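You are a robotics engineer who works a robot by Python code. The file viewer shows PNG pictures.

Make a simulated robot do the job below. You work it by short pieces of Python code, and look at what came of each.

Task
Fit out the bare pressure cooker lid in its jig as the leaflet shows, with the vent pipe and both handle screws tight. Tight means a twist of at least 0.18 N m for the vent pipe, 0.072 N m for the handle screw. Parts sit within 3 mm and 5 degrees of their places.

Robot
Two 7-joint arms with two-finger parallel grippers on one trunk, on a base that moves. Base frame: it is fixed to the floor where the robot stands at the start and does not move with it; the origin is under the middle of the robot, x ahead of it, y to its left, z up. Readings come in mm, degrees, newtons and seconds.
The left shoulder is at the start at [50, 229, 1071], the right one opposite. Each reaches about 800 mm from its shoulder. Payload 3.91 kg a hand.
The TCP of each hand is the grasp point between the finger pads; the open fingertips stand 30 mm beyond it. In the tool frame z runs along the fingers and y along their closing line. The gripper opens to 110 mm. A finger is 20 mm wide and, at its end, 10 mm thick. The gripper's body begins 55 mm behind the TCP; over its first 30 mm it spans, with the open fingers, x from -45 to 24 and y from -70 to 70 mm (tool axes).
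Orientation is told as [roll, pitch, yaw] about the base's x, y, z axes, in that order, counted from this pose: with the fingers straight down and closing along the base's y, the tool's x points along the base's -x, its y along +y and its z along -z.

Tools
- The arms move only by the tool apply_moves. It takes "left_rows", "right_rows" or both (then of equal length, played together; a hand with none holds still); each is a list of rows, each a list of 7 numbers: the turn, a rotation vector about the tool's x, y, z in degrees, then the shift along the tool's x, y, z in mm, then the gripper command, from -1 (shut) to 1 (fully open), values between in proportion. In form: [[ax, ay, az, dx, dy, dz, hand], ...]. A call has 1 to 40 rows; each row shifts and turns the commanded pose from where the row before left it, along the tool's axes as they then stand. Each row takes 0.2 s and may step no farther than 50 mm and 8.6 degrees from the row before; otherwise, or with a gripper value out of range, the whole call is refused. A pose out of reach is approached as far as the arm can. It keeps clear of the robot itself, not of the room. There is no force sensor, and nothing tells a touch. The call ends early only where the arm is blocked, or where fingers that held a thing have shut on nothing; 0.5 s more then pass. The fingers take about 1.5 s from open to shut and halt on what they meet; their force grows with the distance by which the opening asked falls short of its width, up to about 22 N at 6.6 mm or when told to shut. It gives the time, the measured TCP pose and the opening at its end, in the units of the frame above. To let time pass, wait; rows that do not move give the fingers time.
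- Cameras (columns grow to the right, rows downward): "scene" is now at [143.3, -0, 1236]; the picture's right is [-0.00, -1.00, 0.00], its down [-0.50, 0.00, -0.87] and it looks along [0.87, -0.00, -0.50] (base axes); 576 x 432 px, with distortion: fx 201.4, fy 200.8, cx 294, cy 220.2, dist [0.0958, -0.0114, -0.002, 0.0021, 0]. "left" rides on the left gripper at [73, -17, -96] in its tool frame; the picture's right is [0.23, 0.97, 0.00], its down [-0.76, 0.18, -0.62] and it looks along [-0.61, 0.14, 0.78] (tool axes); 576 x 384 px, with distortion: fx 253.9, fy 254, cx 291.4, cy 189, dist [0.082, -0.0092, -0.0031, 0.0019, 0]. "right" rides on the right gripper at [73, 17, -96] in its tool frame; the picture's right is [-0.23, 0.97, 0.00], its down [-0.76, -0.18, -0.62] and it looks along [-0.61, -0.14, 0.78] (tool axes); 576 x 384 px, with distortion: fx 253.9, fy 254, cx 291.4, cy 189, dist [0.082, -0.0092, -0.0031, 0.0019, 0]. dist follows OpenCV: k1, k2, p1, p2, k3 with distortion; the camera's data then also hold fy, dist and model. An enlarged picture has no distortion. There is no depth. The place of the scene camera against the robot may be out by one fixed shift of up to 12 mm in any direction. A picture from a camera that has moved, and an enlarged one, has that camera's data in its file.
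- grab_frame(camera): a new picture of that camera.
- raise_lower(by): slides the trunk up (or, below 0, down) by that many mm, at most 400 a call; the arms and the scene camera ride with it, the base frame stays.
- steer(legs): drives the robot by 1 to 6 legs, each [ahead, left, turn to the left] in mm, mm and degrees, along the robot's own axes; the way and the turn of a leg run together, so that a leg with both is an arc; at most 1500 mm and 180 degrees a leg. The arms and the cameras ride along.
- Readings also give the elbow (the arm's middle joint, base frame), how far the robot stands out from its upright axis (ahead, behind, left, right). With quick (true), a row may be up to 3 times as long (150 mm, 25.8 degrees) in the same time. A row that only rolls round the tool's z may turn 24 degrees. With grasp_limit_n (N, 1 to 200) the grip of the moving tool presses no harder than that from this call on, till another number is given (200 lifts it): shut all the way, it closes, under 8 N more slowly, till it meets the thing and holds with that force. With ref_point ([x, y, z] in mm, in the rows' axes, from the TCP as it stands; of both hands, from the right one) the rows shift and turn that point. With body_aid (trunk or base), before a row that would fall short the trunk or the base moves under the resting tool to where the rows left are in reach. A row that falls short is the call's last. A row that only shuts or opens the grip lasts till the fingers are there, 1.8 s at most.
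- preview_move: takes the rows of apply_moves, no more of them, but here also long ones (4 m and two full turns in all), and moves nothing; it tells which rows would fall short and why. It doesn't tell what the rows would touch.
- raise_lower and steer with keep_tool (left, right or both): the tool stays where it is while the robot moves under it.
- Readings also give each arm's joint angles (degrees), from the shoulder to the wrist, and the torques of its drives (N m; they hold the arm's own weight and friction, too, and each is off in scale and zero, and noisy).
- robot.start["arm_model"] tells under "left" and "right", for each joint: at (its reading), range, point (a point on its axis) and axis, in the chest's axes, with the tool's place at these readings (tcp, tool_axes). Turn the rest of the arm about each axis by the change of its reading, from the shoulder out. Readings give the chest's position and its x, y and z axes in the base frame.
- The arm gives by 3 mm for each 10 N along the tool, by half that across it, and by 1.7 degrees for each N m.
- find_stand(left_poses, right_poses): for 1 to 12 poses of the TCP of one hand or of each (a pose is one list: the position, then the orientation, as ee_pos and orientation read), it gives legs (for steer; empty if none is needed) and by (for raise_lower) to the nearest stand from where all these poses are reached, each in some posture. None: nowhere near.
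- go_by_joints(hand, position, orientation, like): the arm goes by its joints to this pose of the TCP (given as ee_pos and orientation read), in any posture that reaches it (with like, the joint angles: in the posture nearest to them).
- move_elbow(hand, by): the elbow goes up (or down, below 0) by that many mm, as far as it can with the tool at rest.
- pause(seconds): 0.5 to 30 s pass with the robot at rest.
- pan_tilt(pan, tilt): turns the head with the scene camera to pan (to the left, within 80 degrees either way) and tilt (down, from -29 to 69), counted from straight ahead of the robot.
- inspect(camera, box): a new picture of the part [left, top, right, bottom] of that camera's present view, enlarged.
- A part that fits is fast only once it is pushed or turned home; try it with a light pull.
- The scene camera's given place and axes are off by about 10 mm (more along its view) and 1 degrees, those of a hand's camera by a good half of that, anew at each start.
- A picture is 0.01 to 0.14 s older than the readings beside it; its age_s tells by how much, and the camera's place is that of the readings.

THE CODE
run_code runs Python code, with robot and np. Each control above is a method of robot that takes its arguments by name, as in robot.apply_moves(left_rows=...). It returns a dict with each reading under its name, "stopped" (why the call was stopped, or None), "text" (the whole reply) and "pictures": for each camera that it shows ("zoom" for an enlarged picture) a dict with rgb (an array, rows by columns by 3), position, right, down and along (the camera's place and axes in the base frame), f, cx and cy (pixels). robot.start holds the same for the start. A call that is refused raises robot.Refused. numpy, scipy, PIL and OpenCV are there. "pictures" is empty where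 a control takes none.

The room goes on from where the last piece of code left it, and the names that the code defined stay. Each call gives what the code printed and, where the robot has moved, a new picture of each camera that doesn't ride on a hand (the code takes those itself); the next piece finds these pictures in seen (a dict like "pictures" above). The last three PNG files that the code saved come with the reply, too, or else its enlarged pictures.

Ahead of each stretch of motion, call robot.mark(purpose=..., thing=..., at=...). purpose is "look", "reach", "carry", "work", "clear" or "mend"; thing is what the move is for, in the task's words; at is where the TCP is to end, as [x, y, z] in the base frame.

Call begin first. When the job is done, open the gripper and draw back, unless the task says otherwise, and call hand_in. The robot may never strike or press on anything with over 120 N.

Request:
begin()

```text
The code runs in /workdir/runs/start0.
clock: 0.0
left_ee_pos: [396.2, 128.0, 1128.3]
left_orientation: [0.0, 0.0, 0.1]
left_opening: 109.8
left_joint angles: [114.1, 32.8, -75.0, 96.4, -64.6, 114.1, -108.0]
left_joint torques: [12.12, -0.61, 5.65, -2.49, 0.1, 0.18, 0.13]
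left_elbow: [295.5, 380.5, 1186.5]
right_ee_pos: [334.5, -111.3, 1062.8]
right_orientation: [0.0, 0.0, 0.0]
right_opening: 109.7
right_joint angles: [98.0, 32.3, -62.0, 116.0, -68.0, 115.2, -89.6]
right_joint torques: [12.74, 0.94, 6.26, -0.8, -0.06, -0.21, 0.12]
right_elbow: [319.5, -384.1, 1118.5]
trunk travel left (down, up): [-291.0, 212.0]
robot x, y, heading: [-1.0, -1.1, -0.3]
stands out: [441.0, 295.0, 448.0, 448.0]
chest position: [0.6, 1.0, 1072.1]
chest axes: [[1.0, 0.0, 0.0], [0.0, 1.0, 0.0], [0.0, 0.0, 1.0]]
head pan, tilt: [0.0, 29.9]
at 0 s; pictures: scene
```

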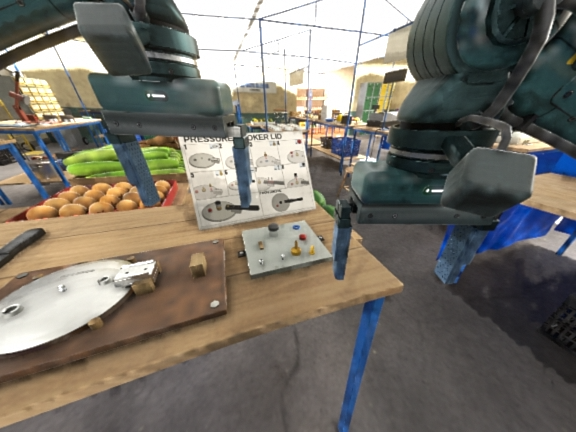

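```python
from PIL import Image
import json
def save(p,name):
    Image.fromarray(p['rgb']).save(name)
print(robot.start.keys())
print(robot.start['arm_model'])
r=robot.inspect(camera='scene',box=[170,120,330,240]); save(r['pictures']['zoom'],'a.png')
print({k:v for k,v in r['pictures']['zoom'].items() if k!='rgb'}, r['pictures']['zoom']['rgb'].shape)
r=robot.grab_frame(camera='left'); save(r['pictures']['left'],'b.png')
print({k:v for k,v in r['pictures']['left'].items() if k!='rgb'})
r=robot.grab_frame(camera='right'); save(r['pictures']['right'],'c.png')
```

```text
dict_keys(['stopped', 'text', 'clock', 'left_ee_pos', 'left_orientation', 'left_opening', 'left_joint angles', 'left_joint torques', 'left_elbow', 'right_ee_pos', 'right_orientation', 'right_opening', 'right_joint angles', 'right_joint torques', 'right_elbow', 'trunk travel left (down, up)', 'robot x, y, heading', 'stands out', 'chest position', 'chest axes', 'head pan, tilt', 'pictures', 'arm_model'])
{'left': {'at': [114.12, 32.76, -74.97, 96.44, -64.61, 114.11, -107.96], 'range': [[-66.0, 170.0], [-23.0, 147.0], [-147.0, 147.0], [2.0, 144.0], [-164.0, 164.0], [-115.0, 115.0], [-172.0, 172.0]], 'point': [[50.0, 164.6, 0.0], [50.0, 229.0, 0.0], [121.4, 279.3, 32.0], [295.3, 380.5, 115.5], [338.6, 306.2, 162.6], [396.2, 129.1, 246.1], [396.3, 129.1, 191.1]], 'axis': [[0.0, -1.0, 0.0], [-0.4087, 0.0, 0.9127], [-0.7675, -0.5412, -0.3437], [0.5228, -0.218, -0.8241], [-0.2826, 0.8677, -0.4089], [0.9507, 0.31, 0.0007], [-0.0008, 0.0001, 1.0]], 'slides': [False, False, False, False, False, False, False], 'tcp': [396.4, 129.1, 56.1], 'tool_axes': [[-1.0, -0.0018, -0.0008], [-0.0018, 1.0, -0.0001], [0.0008, -0.0001, -1.0]]}, 'right': {'at': [98.0, 32.27, -62.0, 115.98, -68.04, 115.16, -89.6], 'range': [[-66.0, 170.0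], [-23.0, 147.0], [-147.0, 147.0], [2.0, 144.0], [-164.0, 164.0], [-115.0, 115.0], [-172.0, 172.0]], 'point': [[50.0, -164.6, 0.0], [50.0, -229.0, 0.0], [127.9, -278.7, 10.9], [317.6, -379.6, 47.1], [335.6, -295.8, 94.7], [334.4, -111.1, 181.5], [334.4, -111.1, 126.5]], 'axis': [[0.0, -1.0, 0.0], [0.1392, 0.0, -0.9903], [0.8373, -0.534, 0.1177], [-0.3711, -0.3969, 0.8395], [-0.0058, 0.905, 0.4253], [-1.0, -0.0066, 0.0002], [-0.0002, 0.0002, -1.0]], 'slides': [False, False, False, False, False, False, False], 'tcp': [334.4, -111.1, -8.5], 'tool_axes': [[-1.0, 0.0004, 0.0002], [0.0004, 1.0, 0.0002], [-0.0002, 0.0002, -1.0]]}}
{'position': array([ 143.3,   -0. , 1236. ]), 'right': array([-2.e-04, -1.e+00,  0.e+00]), 'down': array([-4.990e-01,  1.000e-04, -8.666e-01]), 'along': array([ 8.666e-01, -2.000e-04, -4.990e-01]), 'f': 742.3, 'cx': 444.0, 'cy': 361.2, 'age_s': 0.022} (435, 576, 3)
{'position': array([ 322.8,  111.6, 1223.8]), 'right': array([-0.229 ,  0.9734, -0.0011]), 'down': array([0.7608, 0.1797, 0.6236]), 'along': array([ 0.6073,  0.142 , -0.7817]), 'f': 253.9, 'cx': 291.4, 'cy': 189.0, 'fy': 254.0, 'dist': array([ 0.082 , -0.0092, -0.0031,  0.0019,  0.    ]), 'model': 'radial', 'age_s': 0.047}
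at 0 s; pictures: a.png, b.png, c.png
```

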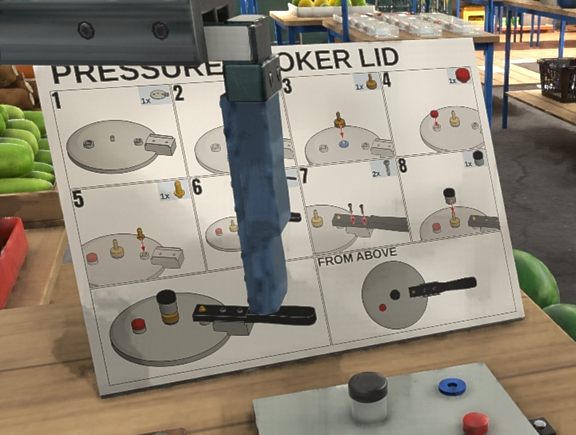

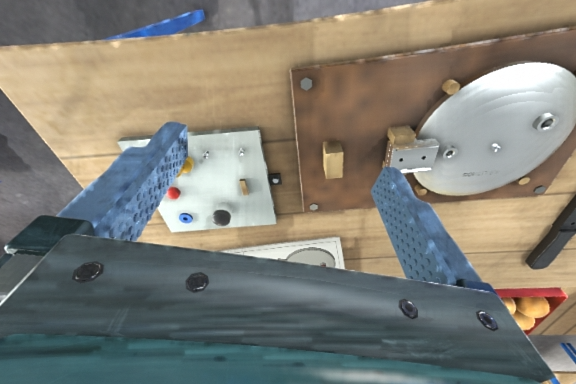

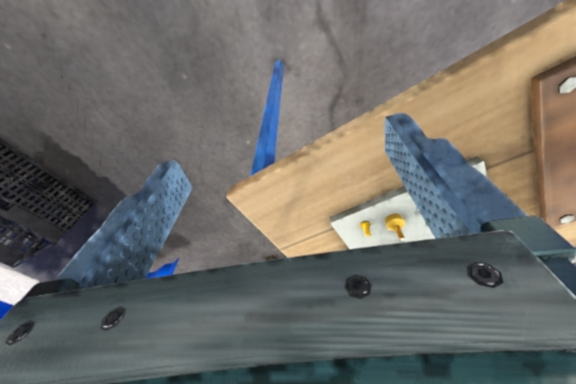

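```python
def zoom(cam,box,name=None):
    r=robot.inspect(camera=cam,box=box); p=r['pictures']['zoom']
    if name: save(p,name)
    return p
def up(p,name,s=2):
    im=Image.fromarray(p['rgb']); im.resize((int(im.width*s),int(im.height*s)),Image.LANCZOS).save(name)
up(zoom('scene',[180,132,260,202]),'a.png')
up(zoom('scene',[240,128,320,198]),'b.png')
up(zoom('scene',[185,175,320,235]),'c.png')
```

```text
at 0 s; pictures: a.png, b.png, c.png
```

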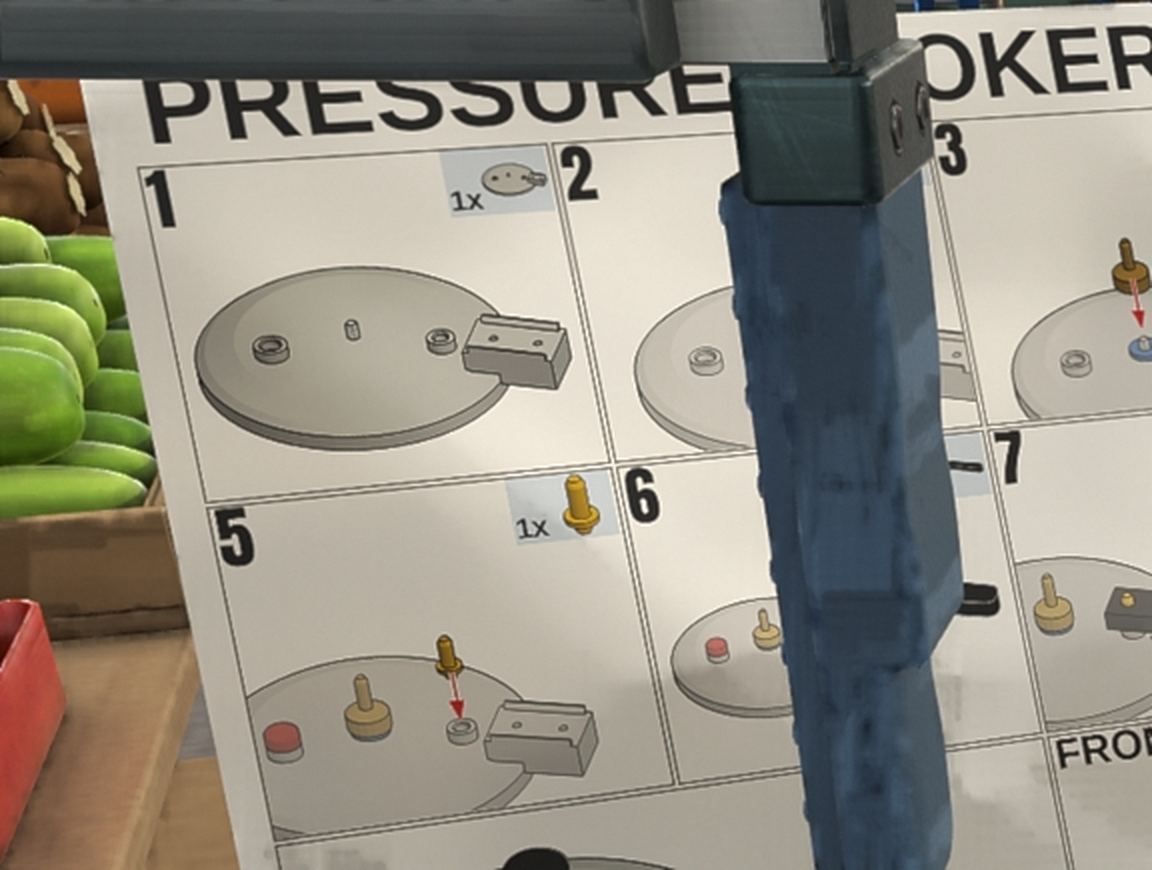

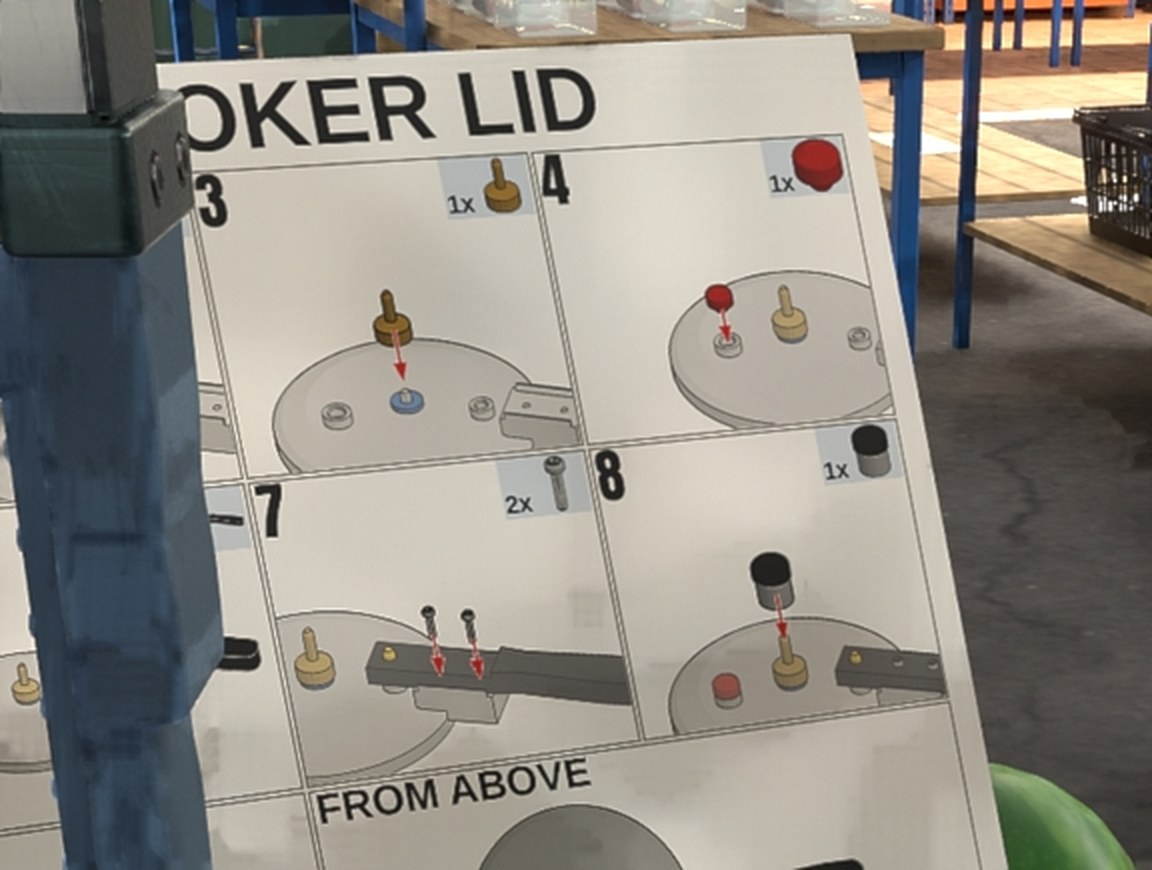

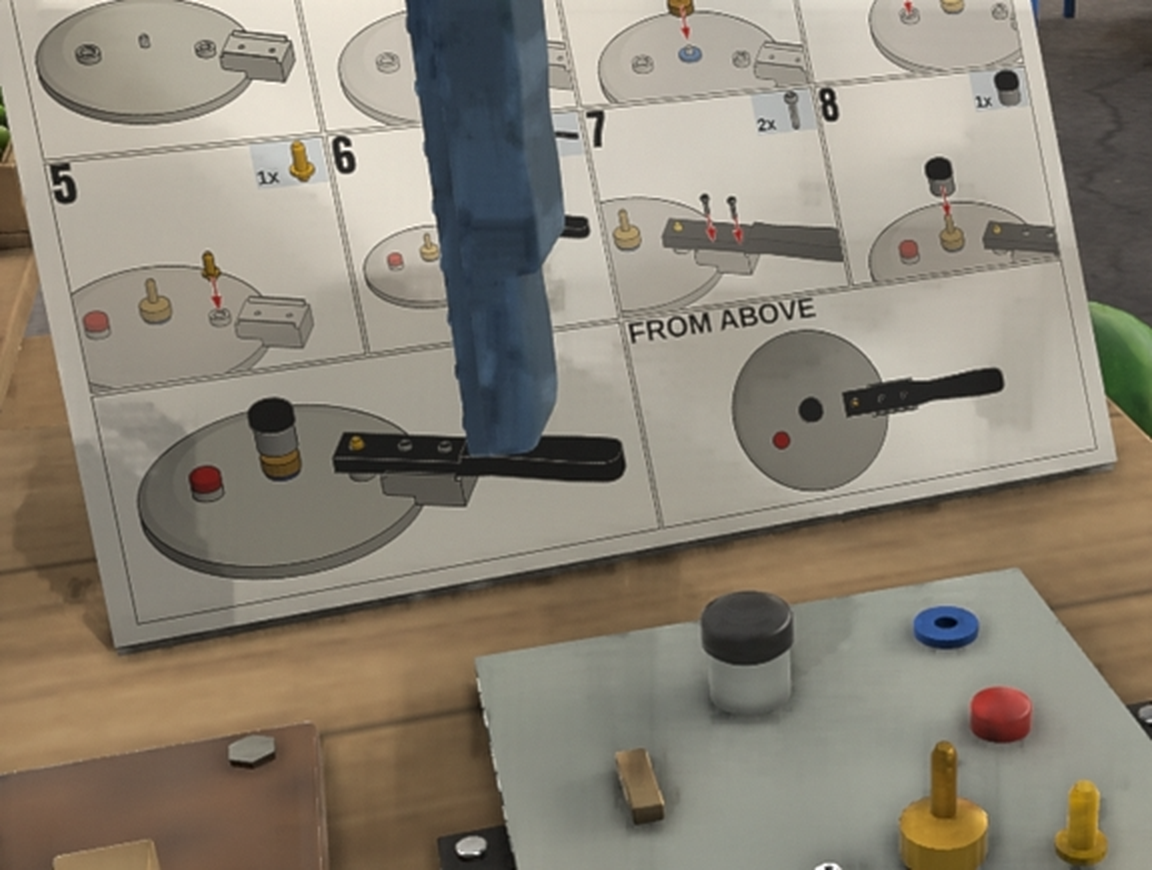

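```python
up(zoom('scene',[235,210,335,285]),'a.png')
up(zoom('scene',[0,225,170,360]),'b.png')
up(zoom('scene',[90,235,240,320]),'c.png')
```

```text
at 0 s; pictures: a.png, b.png, c.png
```

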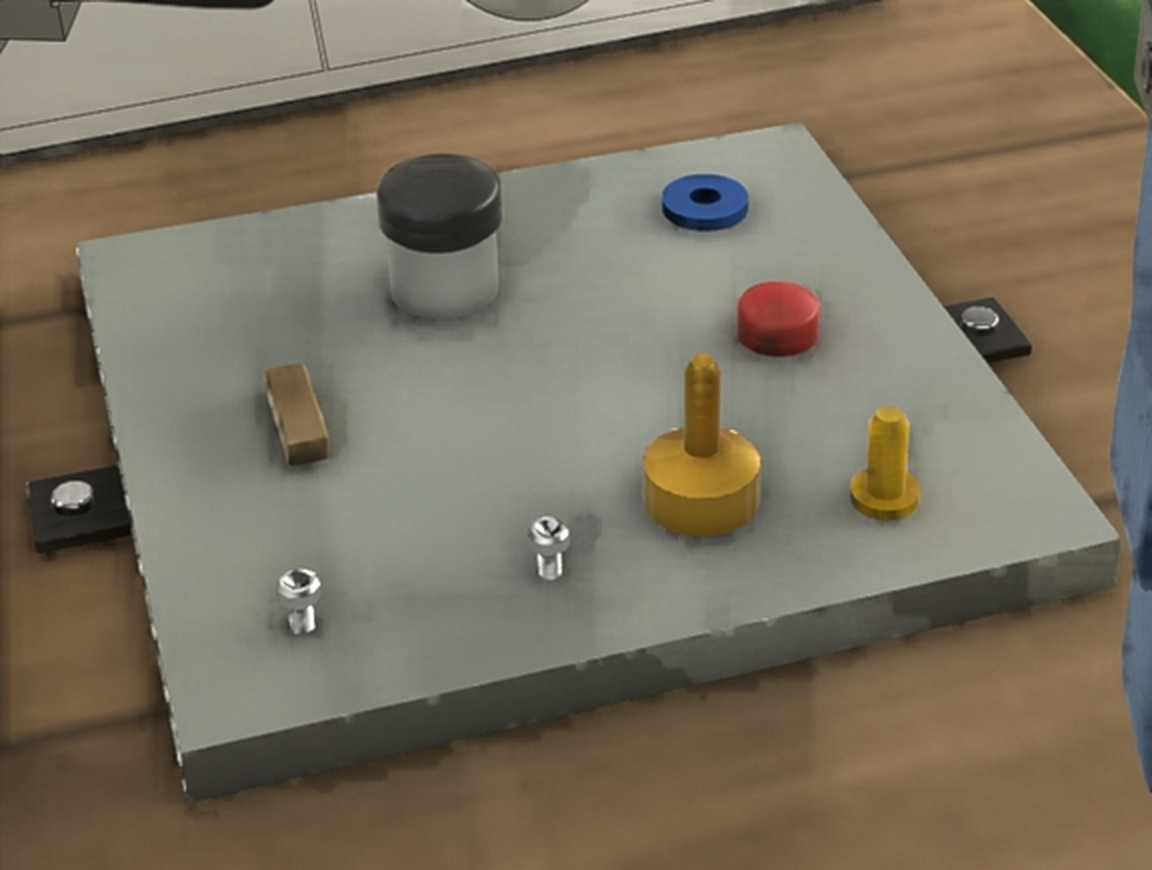

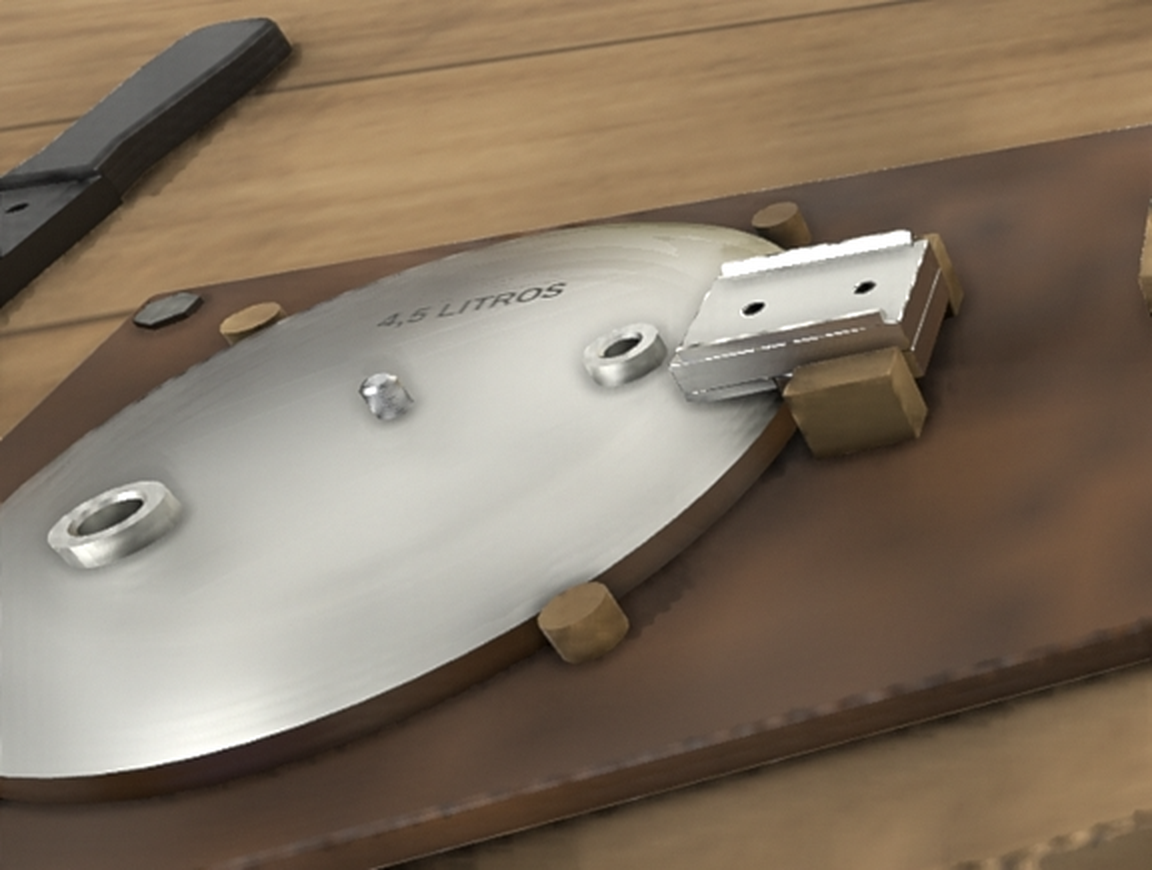

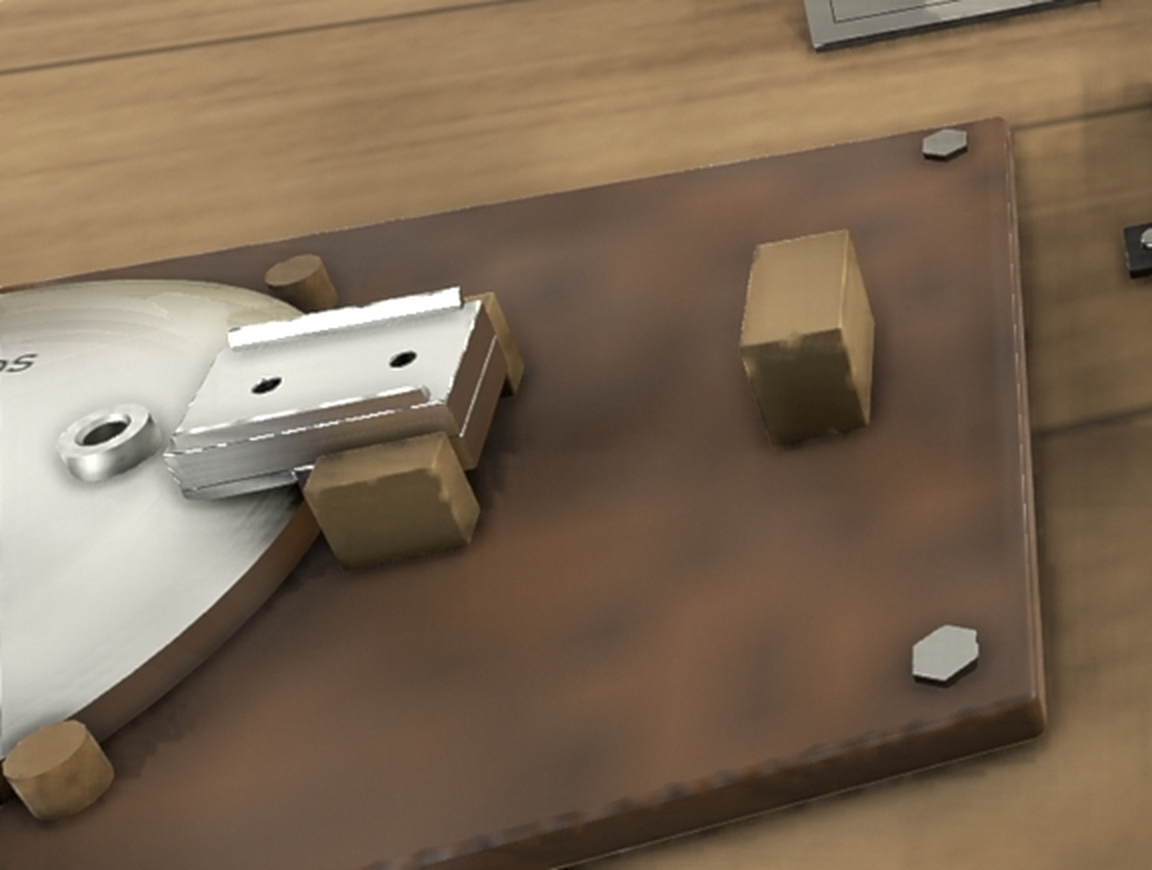

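```python
up(zoom('left',[150,125,290,235]),'a.png')
up(zoom('left',[380,50,576,200]),'b.png')
up(zoom('scene',[250,235,274,255]),'c.png')
```

```text
at 0 s; pictures: a.png, b.png, c.png
```

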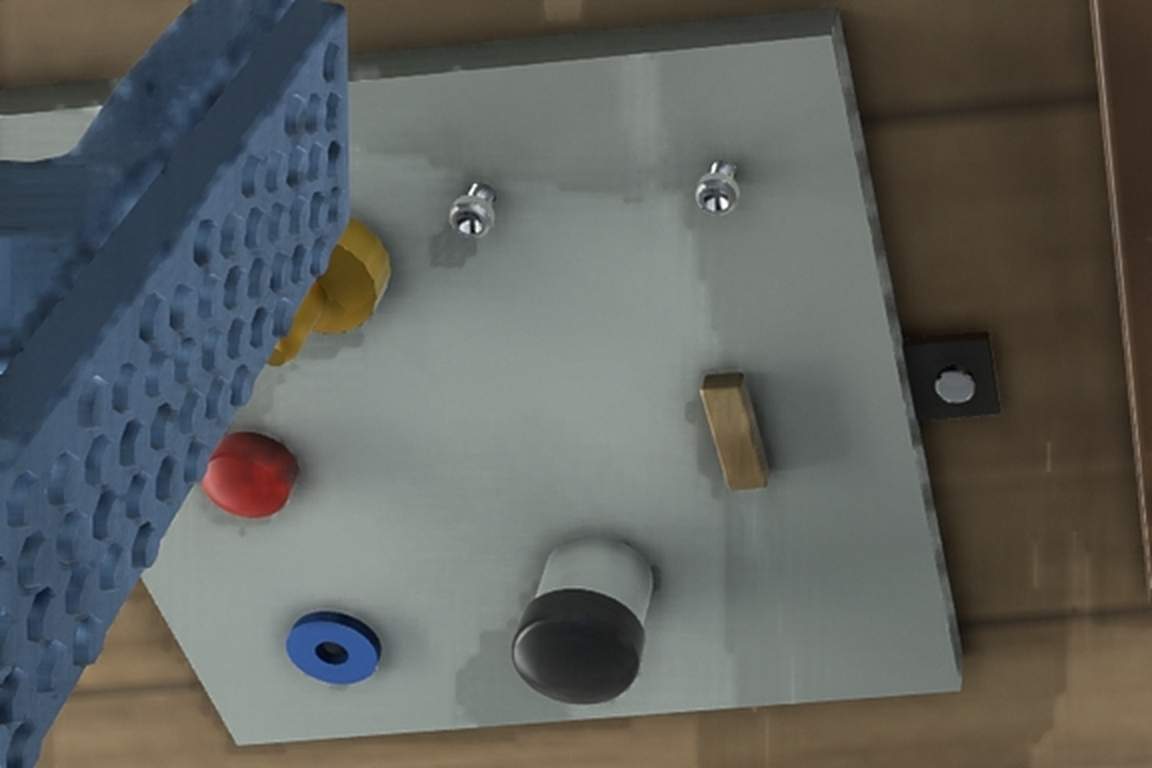

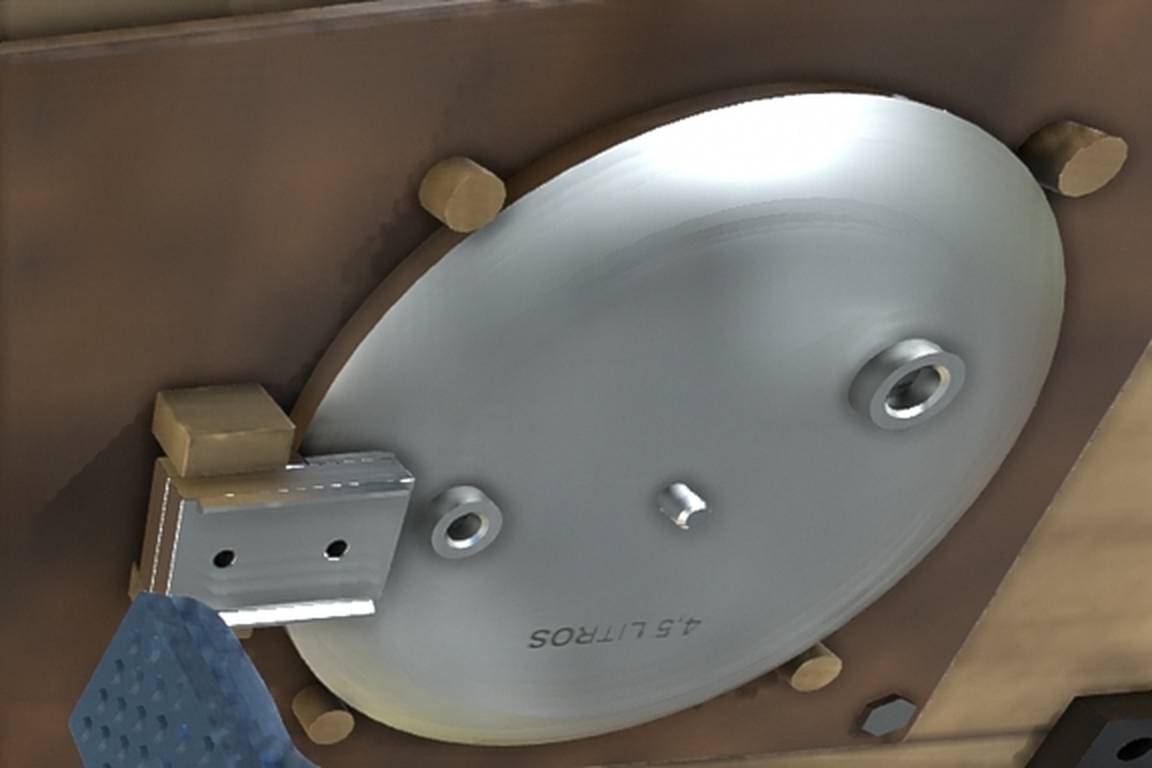

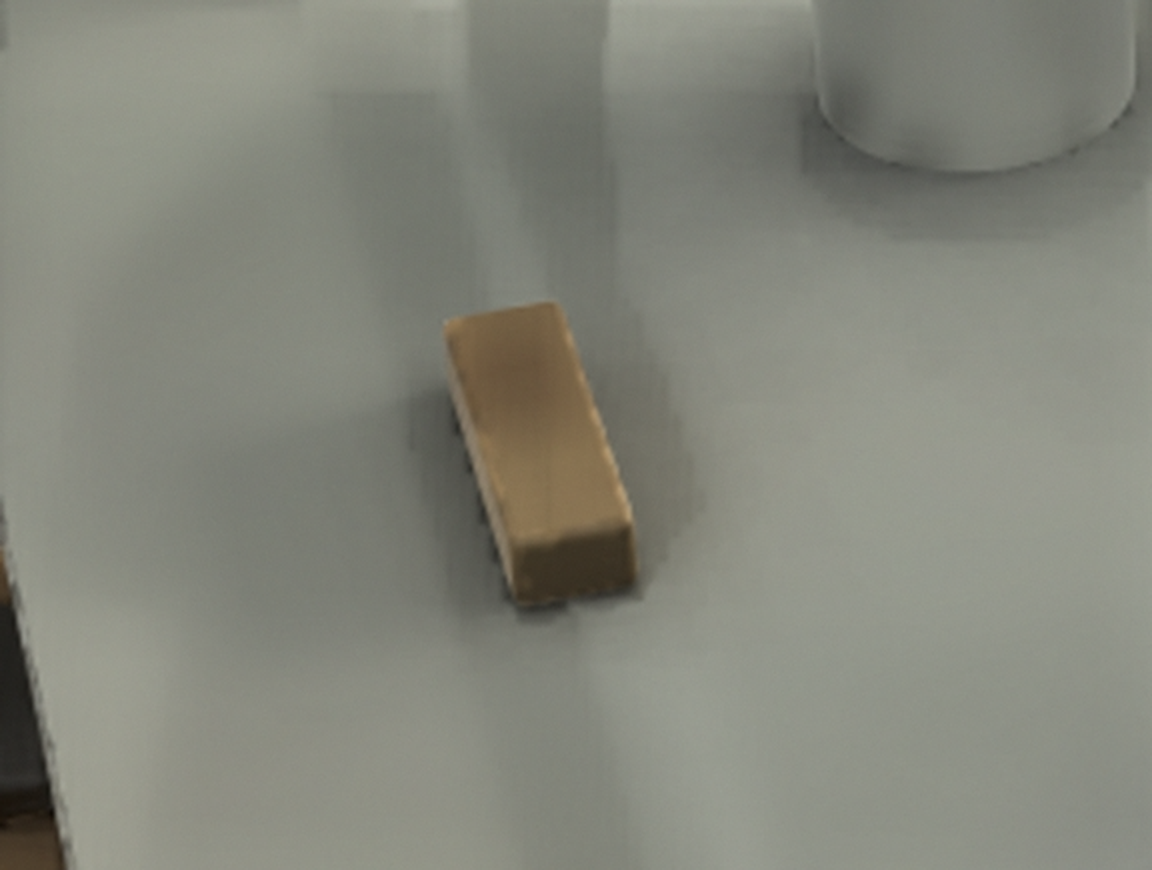

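```python
import pickle, cv2
from scipy.spatial.transform import Rotation as Rot
DB={}
def snap(cam,box,key,name=None,s=2):
    r=robot.inspect(camera=cam,box=box); p=dict(r['pictures']['zoom'])
    p['cam']=cam; p['read']={k:v for k,v in r.items() if k not in('pictures','text')}
    DB[key]=p
    if name: up(p,name,s)
    return p
p=snap('scene',[235,210,335,285],'s0_tray')
print(p['read'])
snap('scene',[0,225,170,360],'s0_lid'); snap('scene',[90,235,240,320],'s0_br')
snap('left',[150,125,290,235],'l0_tray'); snap('left',[380,50,576,200],'l0_lid'); snap('left',[280,60,460,220],'l0_mid')
snap('right',[320,170,440,260],'r0_tray','b.png')
robot.mark(purpose='look',thing='the lid, the handle and the table',at=robot.start['left_ee_pos'])
r=robot.pan_tilt(pan=40,tilt=35)
print(r['text'])
```

```text
{'stopped': None, '5.79 times; it has an f, cx and cy of its own': ''}
clock: 1.5
left_ee_pos: [396.2, 128.0, 1128.2]
left_orientation: [0.0, 0.0, 0.1]
left_opening: 109.8
left_joint angles: [114.1, 32.8, -75.0, 96.4, -64.6, 114.1, -108.0]
left_joint torques: [12.42, -0.78, 5.39, -2.57, 0.05, 0.17, 0.17]
left_elbow: [295.5, 380.5, 1186.5]
right_ee_pos: [334.5, -111.3, 1062.7]
right_orientation: [0.0, 0.0, 0.0]
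right_opening: 109.7
right_joint angles: [98.0, 32.3, -62.0, 116.0, -68.0, 115.2, -89.6]
right_joint torques: [12.59, 0.49, 6.44, -0.8, -0.07, -0.17, 0.1]
right_elbow: [319.5, -384.1, 1118.5]
trunk travel left (down, up): [-291.0, 212.0]
robot x, y, heading: [-1.0, -1.1, -0.3]
stands out: [441.0, 295.0, 448.0, 448.0]
chest position: [0.6, 1.0, 1072.1]
chest axes: [[1.0, 0.0, 0.0], [0.0, 1.0, 0.0], [0.0, 0.0, 1.0]]
head pan, tilt: [39.9, 35.0]
at 1 s; pictures: scene, b.png
```

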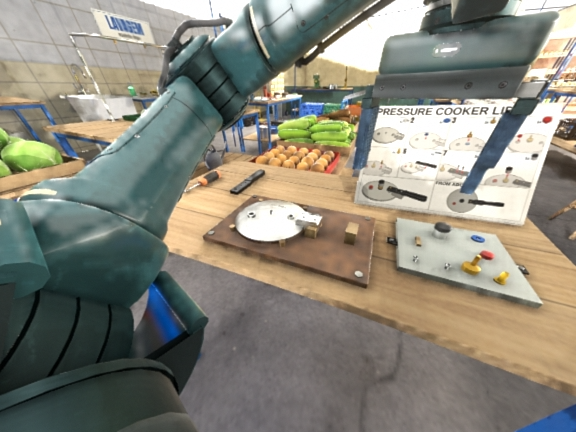

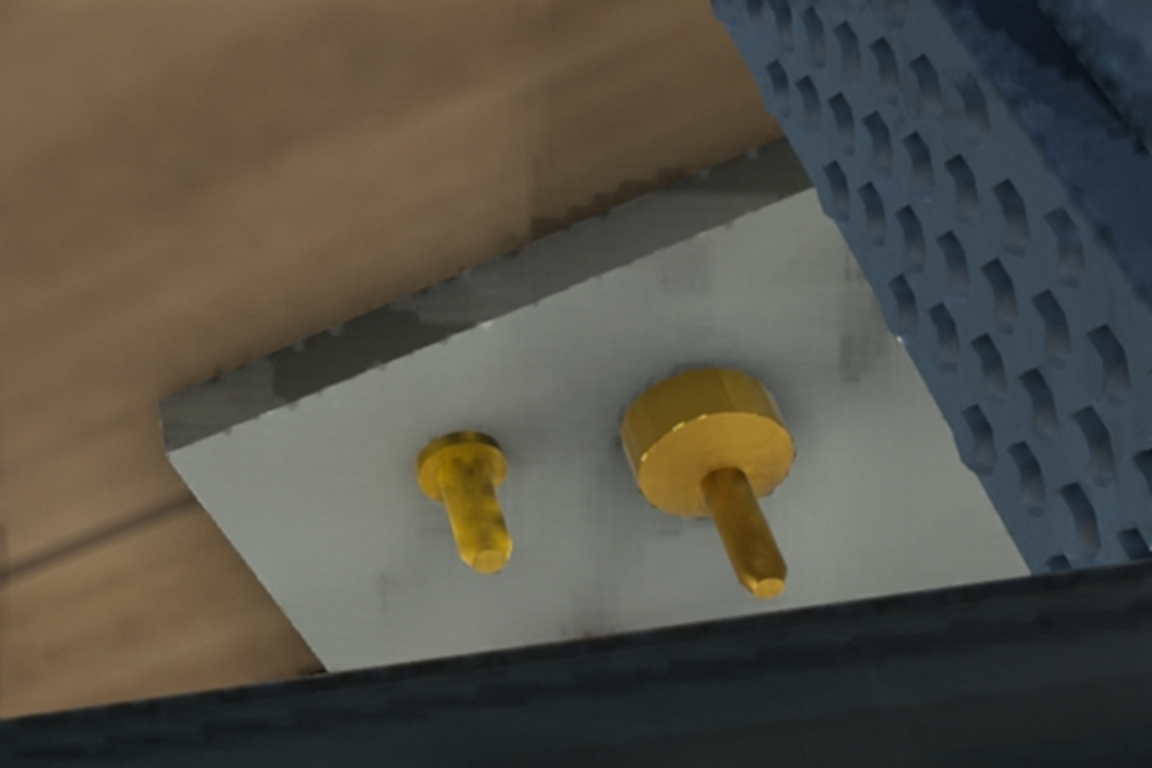

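```python
LAST=r
snap('scene',[170,155,280,215],'s1_tools','a.png')
snap('scene',[395,120,465,185],'s1_leaf','b.png')
snap('scene',[195,180,385,295],'s1_jig','c.png')
snap('scene',[380,205,550,315],'s1_tray')
print({k:v for k,v in DB['s1_jig'].items() if k not in('rgb','read')})
```

```text
{'position': array([ 113.8,   70.8, 1226. ]), 'right': array([ 0.642 , -0.7667,  0.    ]), 'down': array([-0.4402, -0.3686, -0.8188]), 'along': array([ 0.6277,  0.5257, -0.5741]), 'f': 622.9, 'cx': 300.4, 'cy': 164.8, 'age_s': 0.028, 'cam': 'scene'}
at 1 s; pictures: a.png, b.png, c.png
```

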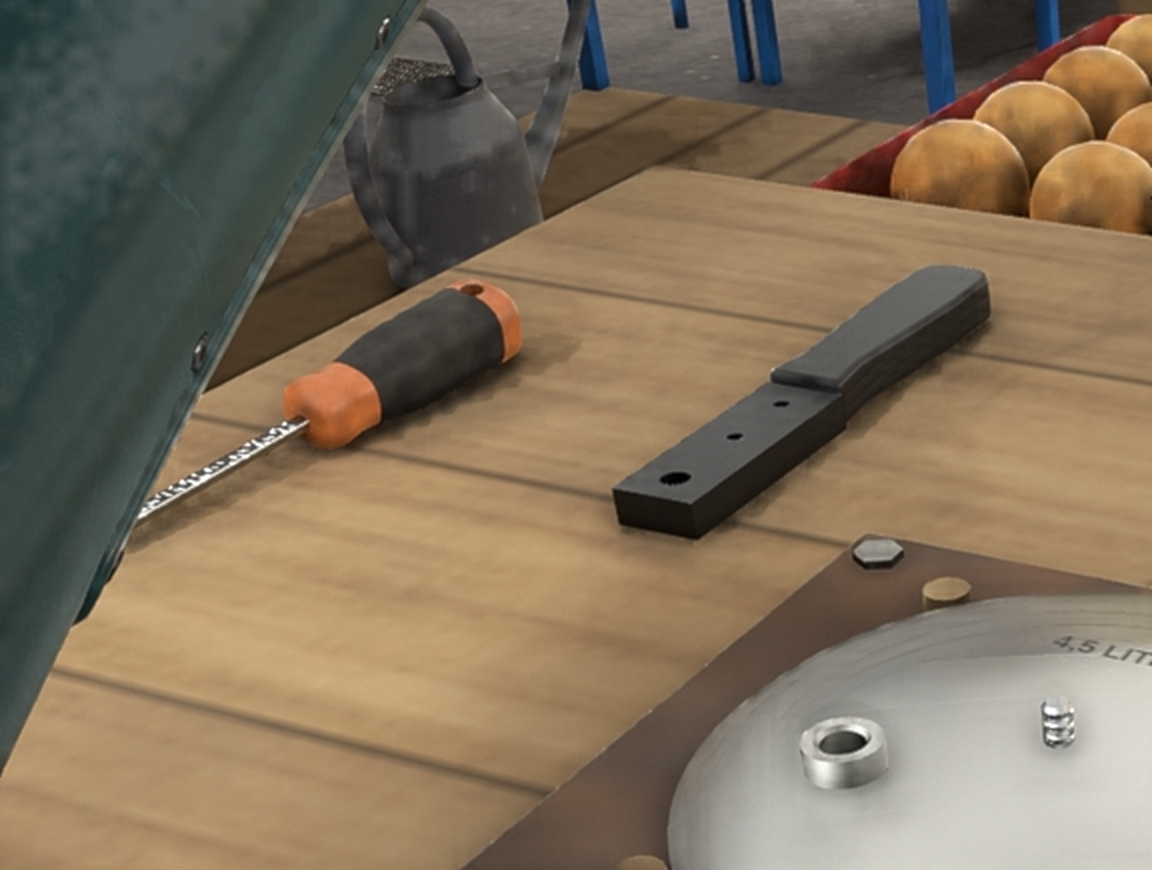

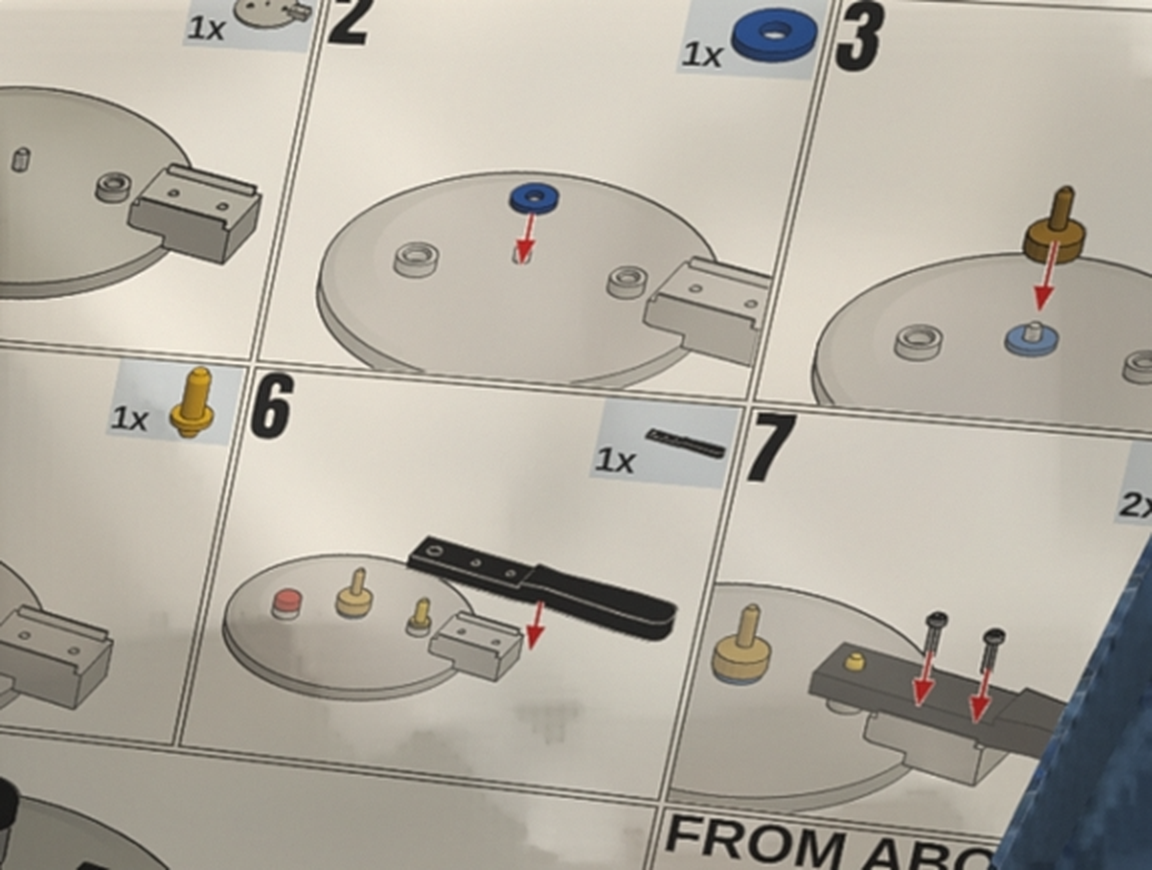

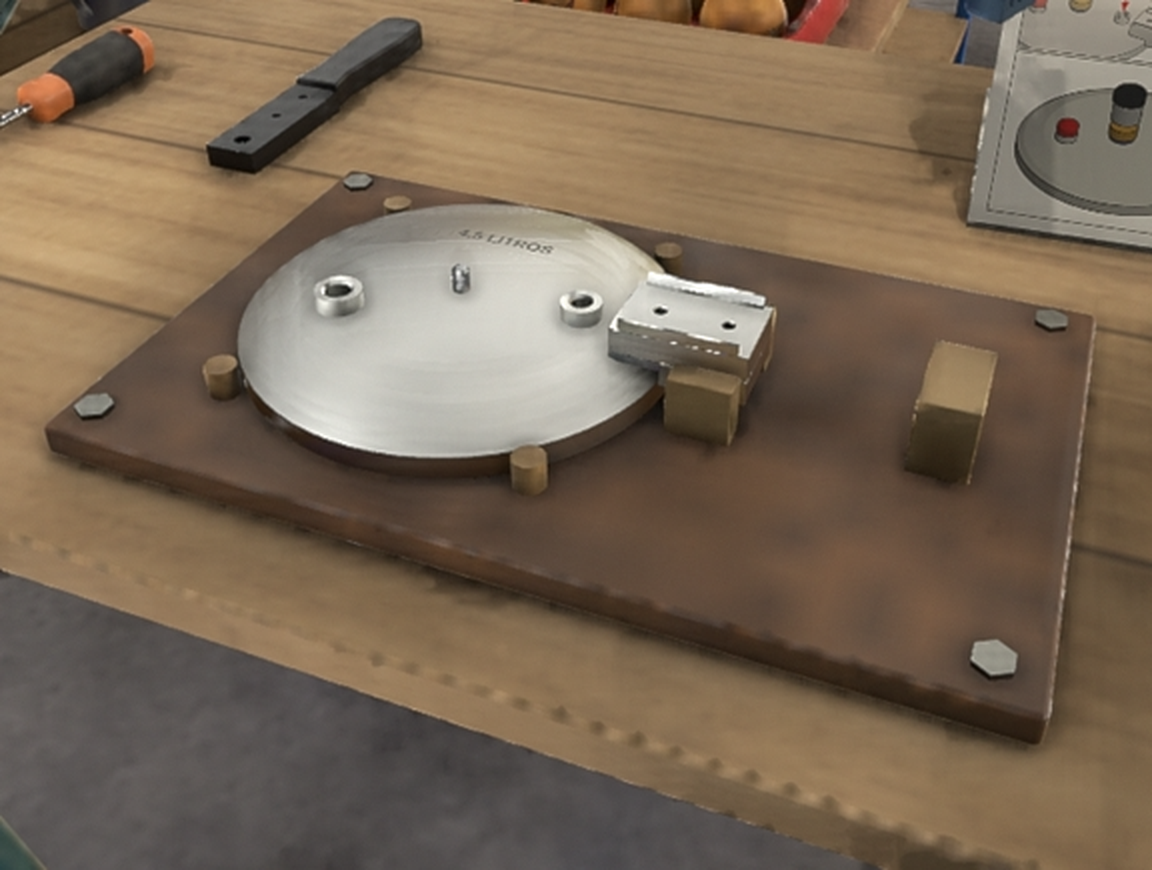

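```python
np.set_printoptions(precision=2,suppress=True,linewidth=160)
def ray(key,uv,s=2):
    p=DB[key]; u=(uv[0]+.5)/s-.5; v=(uv[1]+.5)/s-.5
    d=p['along']+p['right']*(u-p['cx'])/p['f']+p['down']*(v-p['cy'])/p['f']
    return np.array(p['position'],float), d/np.linalg.norm(d)
def tri(rays):
    A=np.zeros((3,3));b=np.zeros(3)
    for o,d in rays:
        M=np.eye(3)-np.outer(d,d);A+=M;b+=M@o
    x=np.linalg.solve(A,b)
    return x,[np.linalg.norm(np.cross(x-o,d)) for o,d in rays]
def onz(r_,z):
    o,d=r_; return o+d*(z-o[2])/d[2]
OBS={
's0_tray':dict(washer=(705,196),scA=(299,579),scB=(549,527),weight=(439,181),red=(778,303),vent=(703,359),pin=(889,412),tNL=(181,752),tNR=(1119,533),tFL=(78,243),tFR=(800,123)),
'l0_tray':dict(washer=(332,651),scA=(717,199),scB=(471,222),weight=(577,657),red=(245,477),tNL=(833,35),tFL=(961,690),tFR=(238,745)),
'r0_tray':dict(vent=(768,587),pin=(489,561),tNR=(168,452)),
's0_lid':dict(h1=(753,308),h2=(864,288),pinb=(621,345),stud=(378,382),plugb=(107,513),bFL=(167,308)),
'l0_lid':dict(h1=(337,549),h2=(224,559),pinb=(466,529),stud=(689,513),plugb=(917,389),bFL=(888,717)),
's1_jig':dict(h1=(660,310),h2=(729,325),pinb=(581,300),stud=(460,268),plugb=(338,289),bFL=(358,179)),
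}
names=sorted({n for o in OBS.values() for n in o})
for n in names:
    x,e=tri([ray(k,o[n]) for k,o in OBS.items() if n in o]); print(n,x,np.array(e))
```

```text
bFL [486.23 550.43 905.59] [ 7.06 10.5   3.57]
h1 [454.13 322.99 938.46] [4.88 6.21 1.42]
h2 [462.94 295.36 938.89] [4.39 5.09 0.87]
pin [571.32 -49.11 907.48] [4.51 4.51]
pinb [443.85 356.47 933.49] [5.38 7.37 2.19]
plugb [386.7  445.58 929.56] [ 7.8  10.4   2.78]
red [638.84 -22.78 892.99] [4.18 4.18]
scA [527.72  82.71 900.25] [1.5 1.5]
scB [549.18  30.81 895.73] [2.41 2.41]
stud [426.25 409.42 935.66] [6.77 9.96 3.3 ]
tFL [664.41 161.25 897.33] [1.8 1.8]
tFR [756.   -34.67 879.18] [3.6 3.6]
tNL [490.63 101.47 887.79] [0.23 0.23]
tNR [545.91 -99.59 893.57] [4.29 4.29]
vent [573.97  -6.23 919.98] [4.88 4.88]
washer [701.88  -5.06 886.74] [3.64 3.64]
weight [649.84  64.03 923.4 ] [4.06 4.06]
at 1 s; pictures: none, as the robot has not moved
```

```python
up(DB['s1_tray'],'a.png'); up(DB['l0_mid'],'b.png')
snap('left',[470,150,576,290],'l0_handle','c.png')
def raw_ray(p,uv):
    K=np.array([[p['f'],0,p['cx']],[0,p['fy'],p['cy']],[0,0,1]])
    x=cv2.undistortPointsIter(np.array([[uv]],float),K,np.array(p['dist']),None,None,(3,100,1e-9))[0,0]
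    d=p['along']+p['right']*x[0]+p['down']*x[1]
    return np.array(p['position'],float),d/np.linalg.norm(d)
p0=robot.start['pictures']['scene']
for uv in [(403,285),(200,347),(0,411)]: print('edge',onz(raw_ray(p0,uv),882))
print('leg',onz(raw_ray(p0,(343,430)),0))
for n,uv,z in [('handle hole',(675,478),897),('handle end',(960,270),902),('sd end',(495,305),897),('sd neck',(305,422),897),('corner',(650,168),882)]:
    print(n,onz(ray('s1_tools',uv),z))
```

```text
edge [ 470.02 -240.21  882.  ]
edge [338.81 154.72 882.  ]
edge [275.05 369.76 882.  ]
leg [ 497.13 -206.23    0.  ]
handle hole [487.84 659.75 897.  ]
handle end [670.24 716.3  902.  ]
sd end [535.76 839.14 897.  ]
sd neck [431.02 796.31 897.  ]
corner [699.51 966.31 882.  ]
at 1 s; pictures: a.png, b.png, c.png
```

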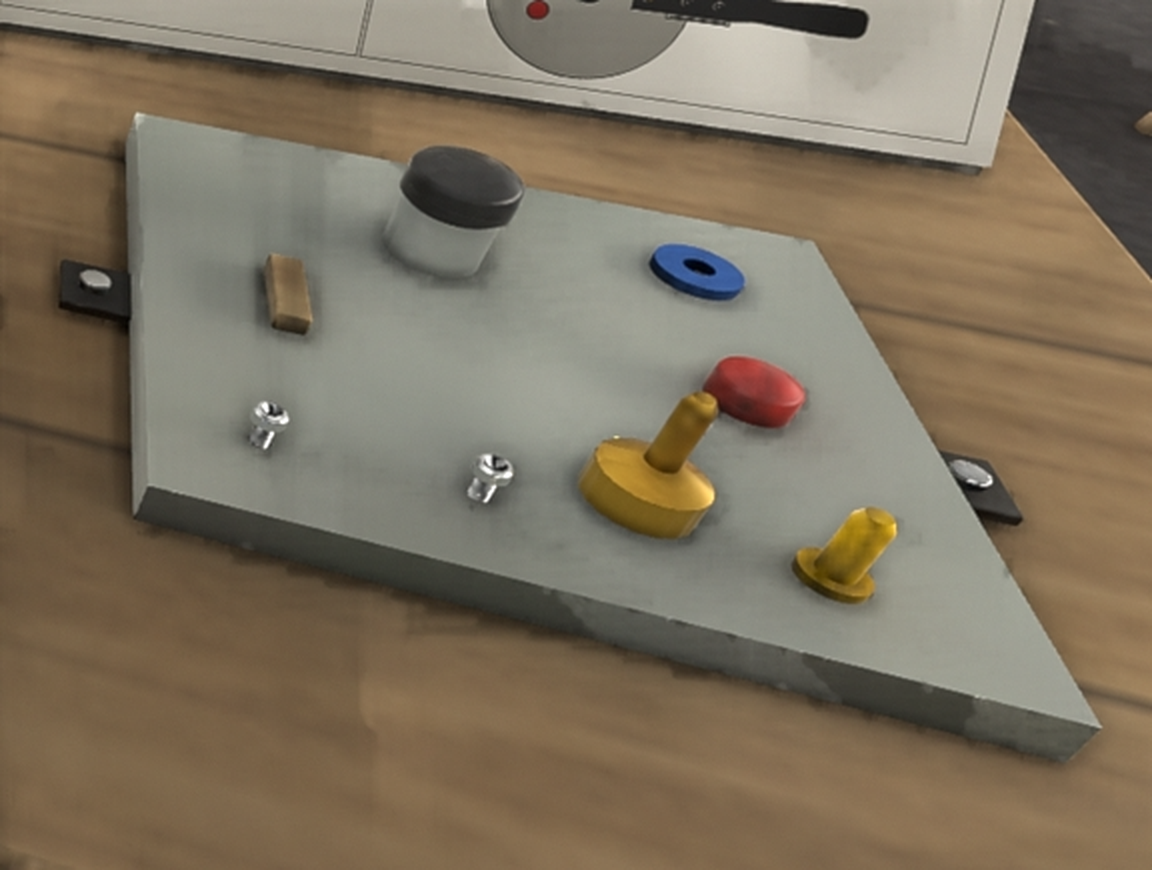

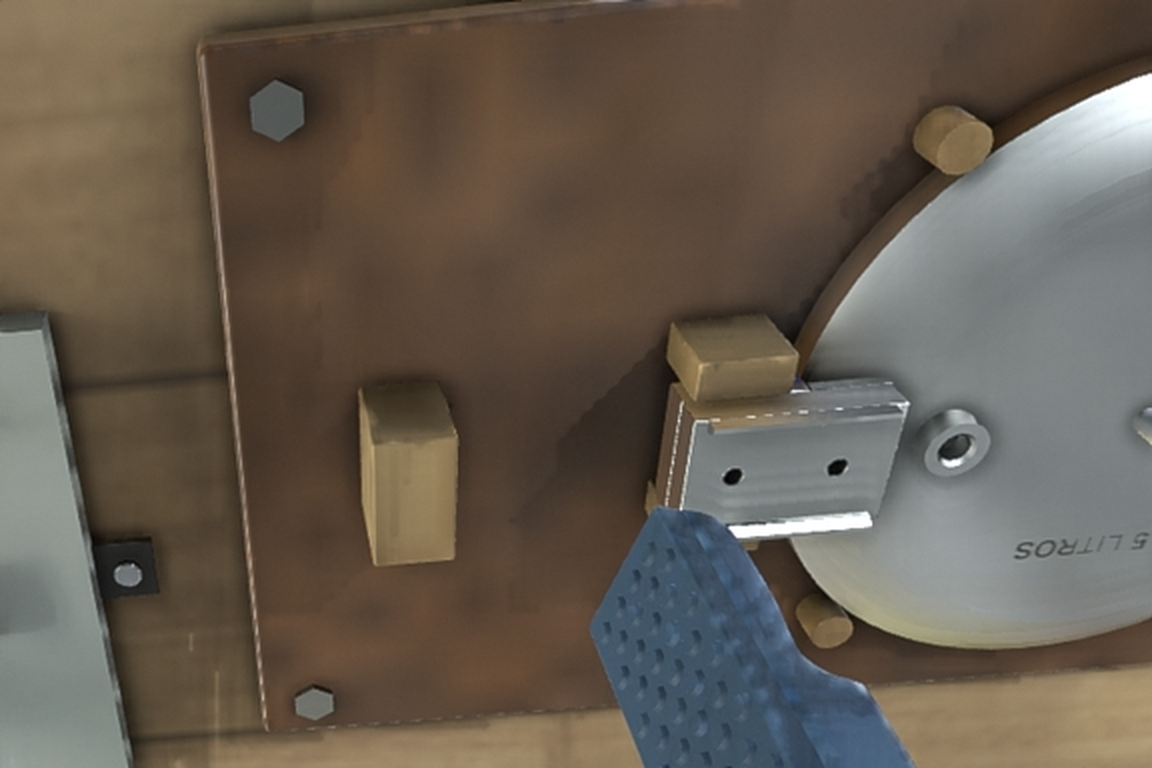

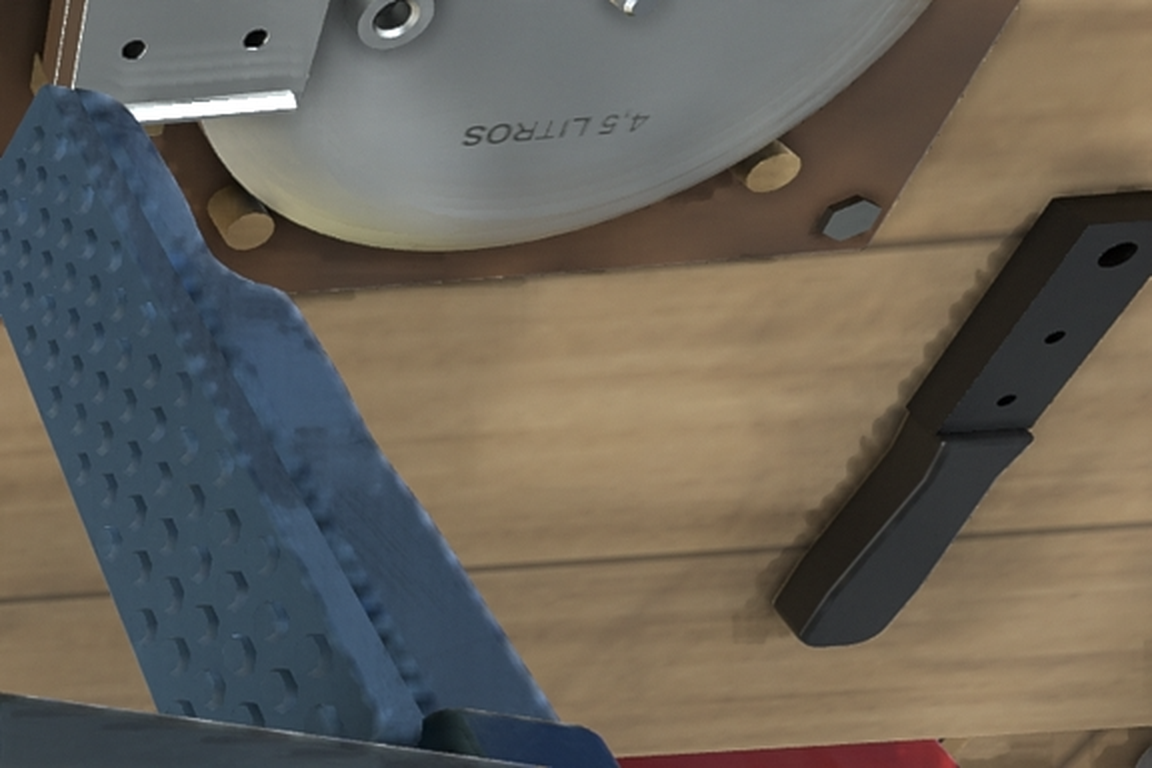

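```python
snap('scene',[110,250,250,400],'tmp','a.png',1)
robot.mark(purpose='look',thing='the room between the robot and the table',at=LAST['right_ee_pos'])
LAST=robot.pan_tilt(pan=0,tilt=55)
up(robot.grab_frame(camera='scene')['pictures']['scene'],'b.png')
H=17.7
print(robot.find_stand(left_poses=[[575,688,915,0,0,H],[470,270,975,0,0,H-90]],right_poses=[[702,-5,922,0,0,H],[426,409,965,0,0,H],[387,446,965,0,0,H]]))
```

```text
{'stopped': None, 'text': 'legs: [[150.0, 225.0, 0.0], [0.0, 0.0, 15.0]]\nby: 200.0', 'legs': [[150.0, 225.0, 0.0], [0.0, 0.0, 15.0]], 'by': 200.0, 'pictures': {}}
at 3 s; pictures: scene, a.png, b.png
```

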